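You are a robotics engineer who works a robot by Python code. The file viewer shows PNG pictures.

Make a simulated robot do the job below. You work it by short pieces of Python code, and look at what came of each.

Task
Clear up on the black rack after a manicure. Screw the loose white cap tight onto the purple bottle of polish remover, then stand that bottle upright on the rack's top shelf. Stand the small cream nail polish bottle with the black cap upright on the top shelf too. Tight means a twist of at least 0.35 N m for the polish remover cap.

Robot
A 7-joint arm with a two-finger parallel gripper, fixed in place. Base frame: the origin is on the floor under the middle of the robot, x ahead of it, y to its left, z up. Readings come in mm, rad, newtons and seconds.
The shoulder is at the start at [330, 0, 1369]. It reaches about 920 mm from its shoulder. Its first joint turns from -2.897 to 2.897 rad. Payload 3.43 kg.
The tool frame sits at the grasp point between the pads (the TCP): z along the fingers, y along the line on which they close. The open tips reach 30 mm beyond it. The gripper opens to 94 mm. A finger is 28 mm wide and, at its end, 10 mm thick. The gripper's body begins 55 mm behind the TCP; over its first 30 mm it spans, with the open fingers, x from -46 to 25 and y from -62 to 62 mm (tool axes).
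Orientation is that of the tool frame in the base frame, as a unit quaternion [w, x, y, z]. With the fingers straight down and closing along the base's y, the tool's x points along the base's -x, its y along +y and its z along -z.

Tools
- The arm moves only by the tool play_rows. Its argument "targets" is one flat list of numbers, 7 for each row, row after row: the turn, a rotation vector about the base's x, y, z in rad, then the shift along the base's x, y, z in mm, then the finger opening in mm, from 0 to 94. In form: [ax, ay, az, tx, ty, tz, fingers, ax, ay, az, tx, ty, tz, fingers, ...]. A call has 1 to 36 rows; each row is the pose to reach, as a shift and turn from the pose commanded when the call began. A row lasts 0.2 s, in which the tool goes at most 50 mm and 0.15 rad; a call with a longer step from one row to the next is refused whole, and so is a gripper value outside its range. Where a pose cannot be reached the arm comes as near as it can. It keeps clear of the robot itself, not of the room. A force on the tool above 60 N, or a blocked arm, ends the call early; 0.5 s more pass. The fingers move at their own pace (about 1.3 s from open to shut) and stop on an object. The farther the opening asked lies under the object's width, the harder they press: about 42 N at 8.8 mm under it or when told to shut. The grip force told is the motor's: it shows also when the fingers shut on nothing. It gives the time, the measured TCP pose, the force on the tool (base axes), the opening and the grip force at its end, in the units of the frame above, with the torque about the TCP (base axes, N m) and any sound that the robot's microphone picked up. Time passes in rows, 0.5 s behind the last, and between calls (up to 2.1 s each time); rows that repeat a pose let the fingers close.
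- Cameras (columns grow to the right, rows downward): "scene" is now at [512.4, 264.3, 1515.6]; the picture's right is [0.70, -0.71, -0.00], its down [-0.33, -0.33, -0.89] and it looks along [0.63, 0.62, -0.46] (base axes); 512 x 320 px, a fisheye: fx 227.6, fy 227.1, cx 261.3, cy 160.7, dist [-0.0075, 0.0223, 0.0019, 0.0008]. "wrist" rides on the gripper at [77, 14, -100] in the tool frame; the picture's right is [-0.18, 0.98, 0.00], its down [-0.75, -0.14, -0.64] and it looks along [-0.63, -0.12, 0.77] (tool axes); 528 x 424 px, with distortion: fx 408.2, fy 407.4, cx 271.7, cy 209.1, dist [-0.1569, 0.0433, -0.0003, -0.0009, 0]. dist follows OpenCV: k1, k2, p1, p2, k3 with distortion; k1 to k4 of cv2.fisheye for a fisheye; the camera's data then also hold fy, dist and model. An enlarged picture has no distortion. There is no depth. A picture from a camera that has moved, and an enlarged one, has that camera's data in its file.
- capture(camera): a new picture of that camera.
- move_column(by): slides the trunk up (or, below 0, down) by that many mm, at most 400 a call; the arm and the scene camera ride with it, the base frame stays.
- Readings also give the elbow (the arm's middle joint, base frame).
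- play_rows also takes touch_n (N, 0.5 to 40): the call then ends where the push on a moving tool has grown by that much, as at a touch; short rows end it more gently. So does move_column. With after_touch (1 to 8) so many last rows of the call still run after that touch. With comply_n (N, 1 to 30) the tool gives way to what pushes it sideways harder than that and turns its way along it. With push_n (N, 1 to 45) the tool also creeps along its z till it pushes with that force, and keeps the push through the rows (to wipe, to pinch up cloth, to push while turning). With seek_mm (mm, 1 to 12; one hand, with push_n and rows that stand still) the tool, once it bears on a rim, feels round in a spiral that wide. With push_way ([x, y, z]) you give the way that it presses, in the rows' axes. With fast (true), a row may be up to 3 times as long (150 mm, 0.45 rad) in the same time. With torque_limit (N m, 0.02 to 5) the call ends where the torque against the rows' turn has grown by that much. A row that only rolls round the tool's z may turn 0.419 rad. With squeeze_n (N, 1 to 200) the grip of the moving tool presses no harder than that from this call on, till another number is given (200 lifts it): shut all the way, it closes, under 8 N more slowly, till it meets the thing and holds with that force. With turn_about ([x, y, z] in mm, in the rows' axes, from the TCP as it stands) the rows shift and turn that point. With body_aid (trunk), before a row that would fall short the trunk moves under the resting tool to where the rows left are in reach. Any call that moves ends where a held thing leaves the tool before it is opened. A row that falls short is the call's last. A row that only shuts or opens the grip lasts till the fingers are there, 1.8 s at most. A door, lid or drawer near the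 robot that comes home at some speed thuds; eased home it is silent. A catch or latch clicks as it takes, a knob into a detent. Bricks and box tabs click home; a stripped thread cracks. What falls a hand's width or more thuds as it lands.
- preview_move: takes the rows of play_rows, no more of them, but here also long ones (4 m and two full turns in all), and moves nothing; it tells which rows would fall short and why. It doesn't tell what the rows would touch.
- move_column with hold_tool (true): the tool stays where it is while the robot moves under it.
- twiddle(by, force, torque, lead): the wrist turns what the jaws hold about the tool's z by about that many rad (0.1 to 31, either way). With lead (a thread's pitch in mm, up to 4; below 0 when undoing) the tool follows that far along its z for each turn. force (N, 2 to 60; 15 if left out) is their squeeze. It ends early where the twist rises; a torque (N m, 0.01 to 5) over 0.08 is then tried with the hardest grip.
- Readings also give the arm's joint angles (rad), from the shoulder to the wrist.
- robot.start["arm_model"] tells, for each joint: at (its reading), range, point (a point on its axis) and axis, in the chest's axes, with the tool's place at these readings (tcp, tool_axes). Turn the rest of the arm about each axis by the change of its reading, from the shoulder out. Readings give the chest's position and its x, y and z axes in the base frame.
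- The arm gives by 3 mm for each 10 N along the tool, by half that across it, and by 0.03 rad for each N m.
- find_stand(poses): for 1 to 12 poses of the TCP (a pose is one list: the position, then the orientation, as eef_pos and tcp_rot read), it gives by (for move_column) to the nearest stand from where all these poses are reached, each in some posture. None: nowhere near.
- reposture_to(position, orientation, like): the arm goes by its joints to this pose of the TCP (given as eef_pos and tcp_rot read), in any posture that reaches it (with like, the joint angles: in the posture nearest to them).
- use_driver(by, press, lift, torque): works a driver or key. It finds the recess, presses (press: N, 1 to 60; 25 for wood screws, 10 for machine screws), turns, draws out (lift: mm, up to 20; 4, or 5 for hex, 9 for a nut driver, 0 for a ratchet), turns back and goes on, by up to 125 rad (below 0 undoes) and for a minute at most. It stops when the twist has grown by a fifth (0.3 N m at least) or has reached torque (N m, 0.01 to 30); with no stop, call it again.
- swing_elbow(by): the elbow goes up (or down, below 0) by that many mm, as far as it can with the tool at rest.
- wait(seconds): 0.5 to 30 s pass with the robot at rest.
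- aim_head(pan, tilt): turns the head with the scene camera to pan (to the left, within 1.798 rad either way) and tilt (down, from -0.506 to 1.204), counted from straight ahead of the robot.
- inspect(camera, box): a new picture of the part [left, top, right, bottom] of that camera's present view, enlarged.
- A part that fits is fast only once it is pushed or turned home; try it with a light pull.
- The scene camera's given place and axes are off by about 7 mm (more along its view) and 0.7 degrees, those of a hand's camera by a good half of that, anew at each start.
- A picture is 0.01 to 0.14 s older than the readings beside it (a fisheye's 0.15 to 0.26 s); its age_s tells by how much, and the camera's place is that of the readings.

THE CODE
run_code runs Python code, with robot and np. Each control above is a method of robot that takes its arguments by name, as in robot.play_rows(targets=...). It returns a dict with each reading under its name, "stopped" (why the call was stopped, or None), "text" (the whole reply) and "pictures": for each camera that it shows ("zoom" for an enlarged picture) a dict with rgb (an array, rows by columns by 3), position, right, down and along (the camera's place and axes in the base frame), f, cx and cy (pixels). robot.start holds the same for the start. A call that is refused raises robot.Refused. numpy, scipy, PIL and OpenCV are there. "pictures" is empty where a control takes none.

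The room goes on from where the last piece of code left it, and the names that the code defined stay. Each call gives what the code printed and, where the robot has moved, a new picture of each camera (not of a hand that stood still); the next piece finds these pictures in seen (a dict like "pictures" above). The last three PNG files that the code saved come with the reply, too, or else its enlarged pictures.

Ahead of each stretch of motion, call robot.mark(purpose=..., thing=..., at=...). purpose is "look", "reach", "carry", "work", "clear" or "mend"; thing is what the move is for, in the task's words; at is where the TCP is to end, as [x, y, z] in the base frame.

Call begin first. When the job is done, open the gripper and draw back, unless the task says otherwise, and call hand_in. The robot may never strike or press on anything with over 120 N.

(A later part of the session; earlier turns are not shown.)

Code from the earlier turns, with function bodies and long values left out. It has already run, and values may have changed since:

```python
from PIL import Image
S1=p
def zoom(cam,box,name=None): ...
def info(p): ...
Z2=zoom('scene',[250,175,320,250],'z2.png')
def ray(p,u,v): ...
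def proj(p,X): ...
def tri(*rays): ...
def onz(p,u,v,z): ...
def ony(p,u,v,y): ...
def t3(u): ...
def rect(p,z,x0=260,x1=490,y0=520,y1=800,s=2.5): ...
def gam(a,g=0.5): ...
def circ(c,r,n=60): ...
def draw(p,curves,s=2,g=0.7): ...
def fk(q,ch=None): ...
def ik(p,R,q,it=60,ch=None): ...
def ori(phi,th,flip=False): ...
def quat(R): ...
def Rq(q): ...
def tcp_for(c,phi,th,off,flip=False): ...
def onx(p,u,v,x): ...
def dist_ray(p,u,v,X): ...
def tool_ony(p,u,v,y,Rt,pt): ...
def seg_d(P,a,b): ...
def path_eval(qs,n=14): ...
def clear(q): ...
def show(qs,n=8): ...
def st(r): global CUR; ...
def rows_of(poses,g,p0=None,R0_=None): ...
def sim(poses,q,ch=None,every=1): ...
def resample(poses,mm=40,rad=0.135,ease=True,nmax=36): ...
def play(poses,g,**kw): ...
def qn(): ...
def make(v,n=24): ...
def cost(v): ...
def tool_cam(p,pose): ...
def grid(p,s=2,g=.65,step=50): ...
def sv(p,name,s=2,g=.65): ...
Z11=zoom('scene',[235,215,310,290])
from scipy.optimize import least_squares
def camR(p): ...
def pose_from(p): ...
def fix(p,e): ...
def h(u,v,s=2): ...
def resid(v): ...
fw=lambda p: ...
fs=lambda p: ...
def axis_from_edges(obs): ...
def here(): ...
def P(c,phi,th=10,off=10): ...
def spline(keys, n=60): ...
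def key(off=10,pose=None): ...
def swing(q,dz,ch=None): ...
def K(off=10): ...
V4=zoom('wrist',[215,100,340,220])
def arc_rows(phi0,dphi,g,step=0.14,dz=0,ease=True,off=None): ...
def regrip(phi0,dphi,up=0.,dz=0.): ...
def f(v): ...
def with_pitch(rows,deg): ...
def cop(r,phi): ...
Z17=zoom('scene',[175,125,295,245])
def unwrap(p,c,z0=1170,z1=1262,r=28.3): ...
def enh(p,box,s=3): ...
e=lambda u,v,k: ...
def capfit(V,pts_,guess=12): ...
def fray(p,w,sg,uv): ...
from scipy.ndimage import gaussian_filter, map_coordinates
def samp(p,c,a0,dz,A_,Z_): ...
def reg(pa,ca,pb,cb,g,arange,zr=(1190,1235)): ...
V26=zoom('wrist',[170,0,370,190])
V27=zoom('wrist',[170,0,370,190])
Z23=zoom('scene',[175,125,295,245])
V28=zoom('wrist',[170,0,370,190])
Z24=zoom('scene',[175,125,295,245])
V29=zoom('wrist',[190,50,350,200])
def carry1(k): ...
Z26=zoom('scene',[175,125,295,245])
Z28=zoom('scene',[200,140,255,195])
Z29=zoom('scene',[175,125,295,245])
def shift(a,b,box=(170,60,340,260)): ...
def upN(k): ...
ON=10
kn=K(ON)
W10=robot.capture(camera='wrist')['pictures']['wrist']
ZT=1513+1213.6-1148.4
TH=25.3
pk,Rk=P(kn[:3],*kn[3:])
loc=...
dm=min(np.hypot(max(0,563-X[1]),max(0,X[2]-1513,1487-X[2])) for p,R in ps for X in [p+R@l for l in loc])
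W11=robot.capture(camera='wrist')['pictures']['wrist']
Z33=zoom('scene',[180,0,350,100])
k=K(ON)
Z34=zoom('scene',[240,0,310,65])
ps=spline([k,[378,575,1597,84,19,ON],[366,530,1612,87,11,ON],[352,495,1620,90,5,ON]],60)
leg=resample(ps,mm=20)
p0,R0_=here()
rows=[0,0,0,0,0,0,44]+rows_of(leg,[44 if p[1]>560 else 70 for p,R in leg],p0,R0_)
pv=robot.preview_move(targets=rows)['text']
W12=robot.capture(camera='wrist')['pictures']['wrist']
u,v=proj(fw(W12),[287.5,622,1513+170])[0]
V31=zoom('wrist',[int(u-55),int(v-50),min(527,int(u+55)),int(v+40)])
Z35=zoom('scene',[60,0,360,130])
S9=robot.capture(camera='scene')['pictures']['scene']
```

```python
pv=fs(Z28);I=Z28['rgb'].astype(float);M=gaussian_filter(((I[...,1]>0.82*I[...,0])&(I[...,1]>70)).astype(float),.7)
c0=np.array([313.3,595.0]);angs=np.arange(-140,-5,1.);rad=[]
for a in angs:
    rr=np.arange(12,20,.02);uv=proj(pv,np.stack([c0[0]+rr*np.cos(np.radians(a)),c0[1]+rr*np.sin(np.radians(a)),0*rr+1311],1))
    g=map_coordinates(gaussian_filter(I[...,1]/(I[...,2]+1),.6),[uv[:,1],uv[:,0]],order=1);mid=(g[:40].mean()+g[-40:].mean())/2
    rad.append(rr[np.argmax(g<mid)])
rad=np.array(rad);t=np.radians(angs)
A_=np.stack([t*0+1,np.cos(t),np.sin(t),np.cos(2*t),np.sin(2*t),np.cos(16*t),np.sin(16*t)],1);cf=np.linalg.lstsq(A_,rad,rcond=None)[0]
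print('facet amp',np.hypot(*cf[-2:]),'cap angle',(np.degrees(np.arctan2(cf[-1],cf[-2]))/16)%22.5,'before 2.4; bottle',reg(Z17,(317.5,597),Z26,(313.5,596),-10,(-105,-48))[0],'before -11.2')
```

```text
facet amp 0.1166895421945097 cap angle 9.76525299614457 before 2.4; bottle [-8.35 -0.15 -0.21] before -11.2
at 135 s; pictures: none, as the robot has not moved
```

```python
def capmodel(v):
    a=np.radians(v[3]+22.5*np.arange(16));u=np.stack([np.cos(a),np.sin(a),0*a],1)
    return [v[:3]+15.6*u,v[:3]+15.6*u+[0,0,v[4]],v[:3]+v[6]*u+[0,0,v[5]]]
def edgefit(p,v0,edges,free,reach=(5,3,2),show=None,s=3):
    I=np.log(p['rgb'].astype(float)+12);I=np.stack([gaussian_filter(I[...,c],.7) for c in range(3)],2);v=np.array(v0,float)
    for R_ in reach:
        rings=[proj(p,x) for x in capmodel(v)];obs=[]
        for (ra,i),(rb,j) in edges(v):
            a,b=rings[ra][i%16],rings[rb][j%16];L=np.linalg.norm(b-a)
            if L<5:continue
            n=np.array([a[1]-b[1],b[0]-a[0]])/L
            for t in np.linspace(.15,.85,max(2,min(8,int(L/3)))):
                c=a+(b-a)*t;ss=np.arange(-R_,R_+.01,.1);X=c+ss[:,None]*n
                g=sum((map_coordinates(I[...,k],[X[:,1]+.5*n[1],X[:,0]+.5*n[0]],order=1)-map_coordinates(I[...,k],[X[:,1]-.5*n[1],X[:,0]-.5*n[0]],order=1))**2 for k in range(3))
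                m=np.argmax(g)
                if g[m]>.004 and 0<m<len(ss)-1:
                    w=np.maximum(g-.5*g[m],0)*(np.abs(ss-ss[m])<1.5);obs.append((ra,i%16,rb,j%16,c+n*(w@ss/w.sum())))
        def f(x):
            vv=v.copy();vv[free]=x;rg=[proj(p,y) for y in capmodel(vv)];o=[]
            for ra,i,rb,j,c in obs:
                a,b=rg[ra][i],rg[rb][j];d=b-a;o.append((d[0]*(c-a)[1]-d[1]*(c-a)[0])/np.linalg.norm(d))
            return o
        o=least_squares(f,v[free],loss='soft_l1',f_scale=.3,diff_step=None,x_scale=1.);v[free]=o.x
    sd=np.sqrt(np.diag(np.linalg.pinv(o.jac.T@o.jac)))*np.median(np.abs(o.fun))*1.5
    print(v,'ang sd',sd[list(free).index(3)].round(2),'n',len(obs),'med',np.median(np.abs(o.fun)).round(2))
    if show:Image.fromarray(draw(p,[np.vstack([x,x[:1]]) for x in capmodel(v)],s=2)).save(show)
    return v
def mk(p,scene,lim=(-200,200),sides=(-1,1)):
    def edges(v):
        az=np.degrees(np.arctan2(*(p['position']-v[:3])[[1,0]]));d=(v[3]+22.5*(np.arange(16)+.5)-az+180)%360-180;E=[]
        for i in range(16):
            if not lim[0]<d[i]<lim[1]:continue
            if abs(d[i])<85:E.append(((0,i),(0,i+1)))
            if scene and sides==(-1,1):
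                if abs(d[i])<115:E.append(((1,i),(1,i+1)))
                if abs(d[i])>135:E.append(((2,i),(2,i+1)))
        dv=(v[3]+22.5*np.arange(16)-az+180)%360-180
        for sgn in sides:
            i=int(np.argmin(np.abs(dv-sgn*(87 if scene else 83))));E.append(((0,i),(1,i)))
        return E
    return edges
for nm,p,v0 in [('V26',V26,[317.55,601.64,1310.79,10.3]),('V27',V27,[317.31,599.26,1308.69,10]),('V28',V28,[316.05,600.18,1308.97,2.4])]:
    print(nm,end=' ');edgefit(fw(p),v0+[22.5,24.6,13.4],mk(fw(p),False),[0,1,2,3])
x=capfit(V29,[h(*uv) for uv in [(275,538),(322,570),(406,587),(512,582),(622,553),(712,513),(768,465),(784,414)]],15)
print('V29',end=' ');edgefit(fw(V29),[*x[:3],x[3]%22.5,22.5,24.6,13.4],mk(fw(V29),False),[0,1,2,3])
for a0 in (4,9):
    print('Z28',end=' ');v28=edgefit(fs(Z28),[313.4,594.2,1311,a0,22.5,24.6,13.4],mk(fs(Z28),True),[0,1,2,3,4,5,6],reach=(7,4,2,2),show='a.png')
print('Z26',end=' ');edgefit(fs(Z26),v28,mk(fs(Z26),True),[0,1,2,3],reach=(3,2))
print('Z29',end=' ');edgefit(fs(Z29),v28+[0,0,10,0,0,0,0],mk(fs(Z29),True),[0,1,2,3],reach=(6,3,2),show='b.png')
```

```text
V26 [ 317.54  601.23 1310.63   10.08   22.5    24.6    13.4 ] ang sd 0.19 n 74 med 0.12
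V27 [ 317.3   599.4  1308.72    9.83   22.5    24.6    13.4 ] ang sd 0.32 n 74 med 0.17
V28 [ 315.94  599.99 1308.86    2.26   22.5    24.6    13.4 ] ang sd 0.46 n 67 med 0.21
off 15.1 lat -1.3 dz -17.7 ang 2.5 abs [ 316.    600.08 1310.15] rms 0.49
V29 [ 315.73  599.56 1309.81    1.49   22.5    24.6    13.4 ] ang sd 0.41 n 72 med 0.23
Z28 [ 313.85  592.75 1312.55    6.39   22.     24.02   13.63] ang sd 0.19 n 156 med 0.13
Z28 [ 313.85  592.75 1312.55    6.38   22.     24.02   13.63] ang sd 0.19 n 156 med 0.13
Z26 [ 314.3   591.22 1313.62    6.63   22.     24.02   13.63] ang sd 0.31 n 84 med 0.09
Z29 [ 314.84  590.82 1324.79    6.69   22.     24.02   13.63] ang sd 0.42 n 83 med 0.11
at 135 s; pictures: a.png, b.png
```

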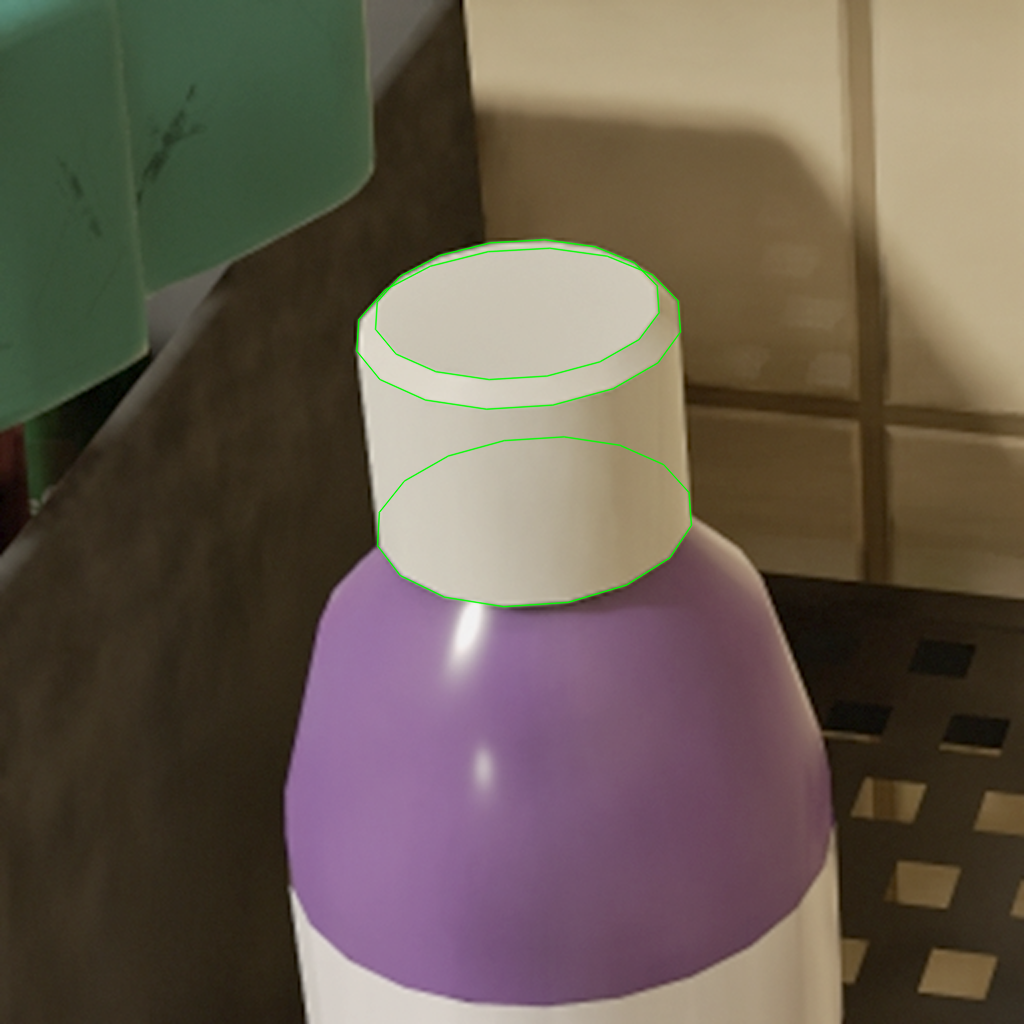

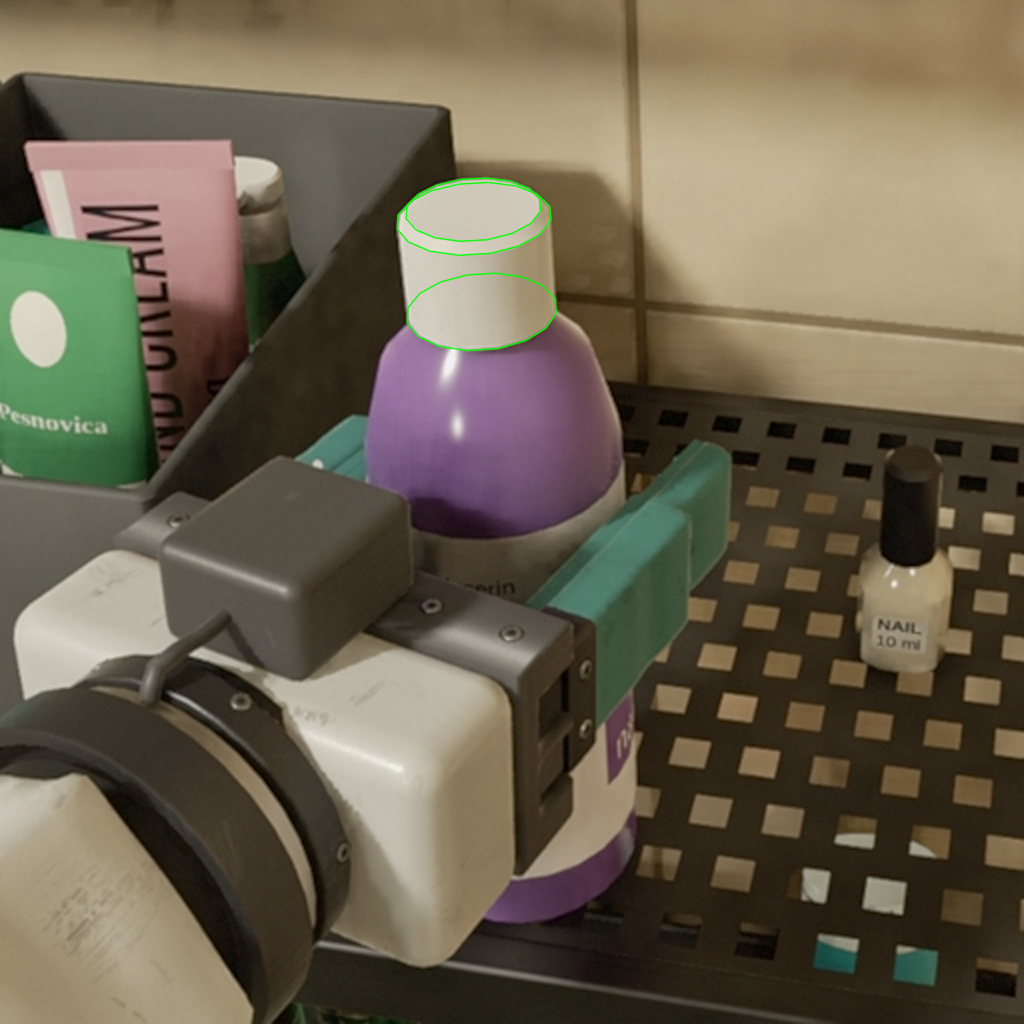

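```python
sh_=[22.0,24.02,13.63]
print('cap on shelf, scene:');a=None
for p_ in (Z2,Z11):
    for a0 in (3,10,17): edgefit(fs(p_),[410,610.8,1149,a0]+sh_,mk(fs(p_),True),[0,1,2,3],reach=(4,2,2))
print('cap in hand, wrist (hand yawed by 22.65):')
x=capfit(V4,[h(*uv) for uv in [(150,288),(195,322),(300,339),(440,332),(595,302),(727,255),(808,203),(833,152)]],8)
edgefit(fw(V4),[*x[:3],x[3]%22.5]+sh_,mk(fw(V4),False),[0,1,2,3])
print('Z24 (scene, same moment as V28 = 2.3)')
for a0 in (0,5): edgefit(fs(Z24),[316.4,598,1311.5,a0]+sh_,mk(fs(Z24),True,lim=(-25,90),sides=(1,)),[0,2,3],reach=(4,2,2),show='a.png')
print('bottle Z24->Z26 direct',reg(Z24,(316.3,601),Z26,(313.4,596),3,(-110,-25),(1185,1245)), 'Z23->Z24',reg(Z23,(317.8,601.6),Z24,(316.3,601),-5,(-110,-20),(1185,1215)))
```

```text
cap on shelf, scene:
[ 409.62  606.01 1154.76   -0.22   22.     24.02   13.63] ang sd 0.23 n 128 med 0.1
[ 409.65  605.85 1154.92    3.93   22.     24.02   13.63] ang sd 0.69 n 126 med 0.22
[ 409.62  606.01 1154.76   22.26   22.     24.02   13.63] ang sd 0.23 n 128 med 0.1
[ 410.38  606.07 1154.91   -0.22   22.     24.02   13.63] ang sd 0.2 n 109 med 0.08
[ 410.39  606.18 1154.79    1.18   22.     24.02   13.63] ang sd 0.29 n 112 med 0.11
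[ 410.38  606.07 1154.91   22.26   22.     24.02   13.63] ang sd 0.19 n 109 med 0.07
cap in hand, wrist (hand yawed by 22.65):
off 6.5 lat 0.2 dz -21.6 ang 0.0 abs [ 348.33  575.03 1349.07] rms 1.14
[ 348.11  576.42 1349.55   -0.52   22.     24.02   13.63] ang sd 0.36 n 48 med 0.16
Z24 (scene, same moment as V28 = 2.3)
[ 316.86  598.   1312.65   -0.94   22.     24.02   13.63] ang sd 0.93 n 23 med 0.11
[ 316.96  598.   1312.68    7.18   22.     24.02   13.63] ang sd 0.62 n 24 med 0.08
bottle Z24->Z26 direct (array([ 3.03, -0.38, -0.43]), np.float64(0.9855293850154843)) Z23->Z24 (array([-5.83,  0.34,  0.39]), np.float64(0.9866806046069695))
at 135 s; pictures: a.png
```

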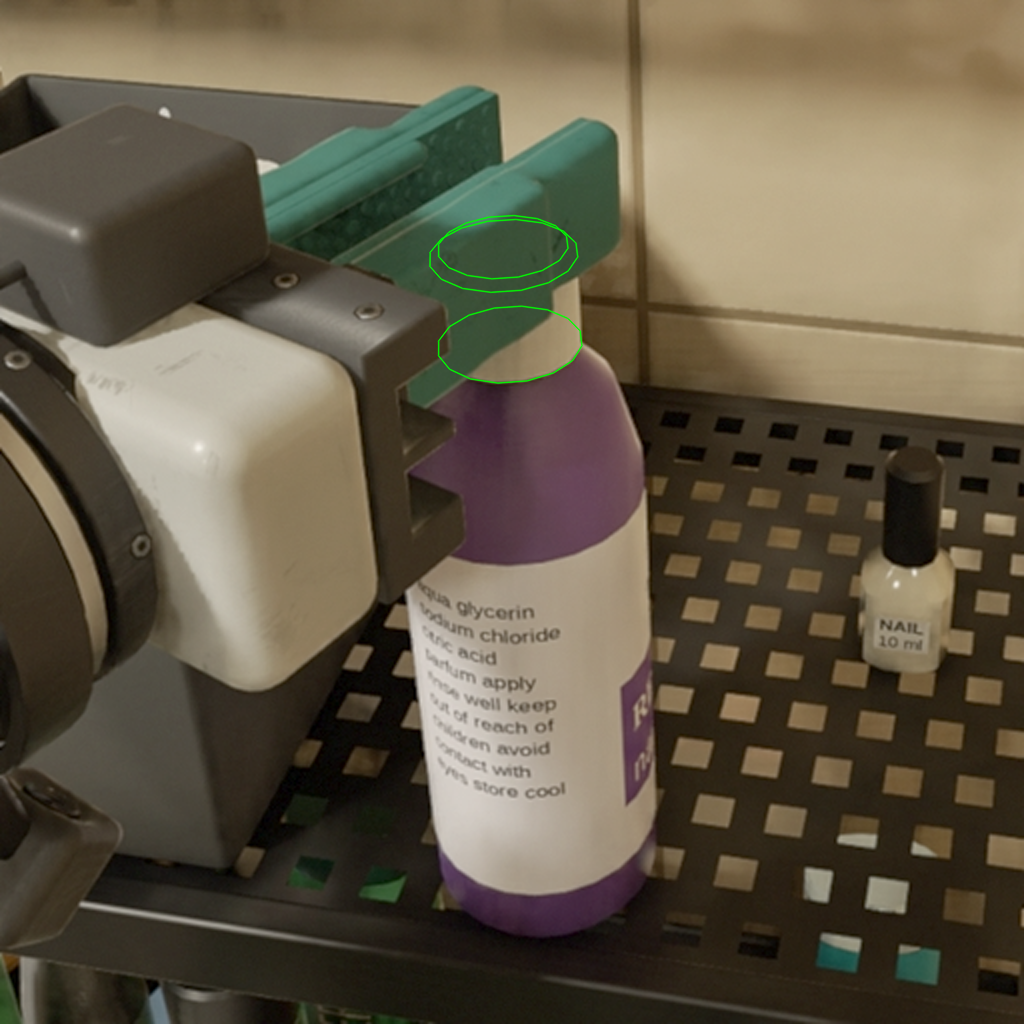

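Request:
hand_in()

```text
Handed in.
```

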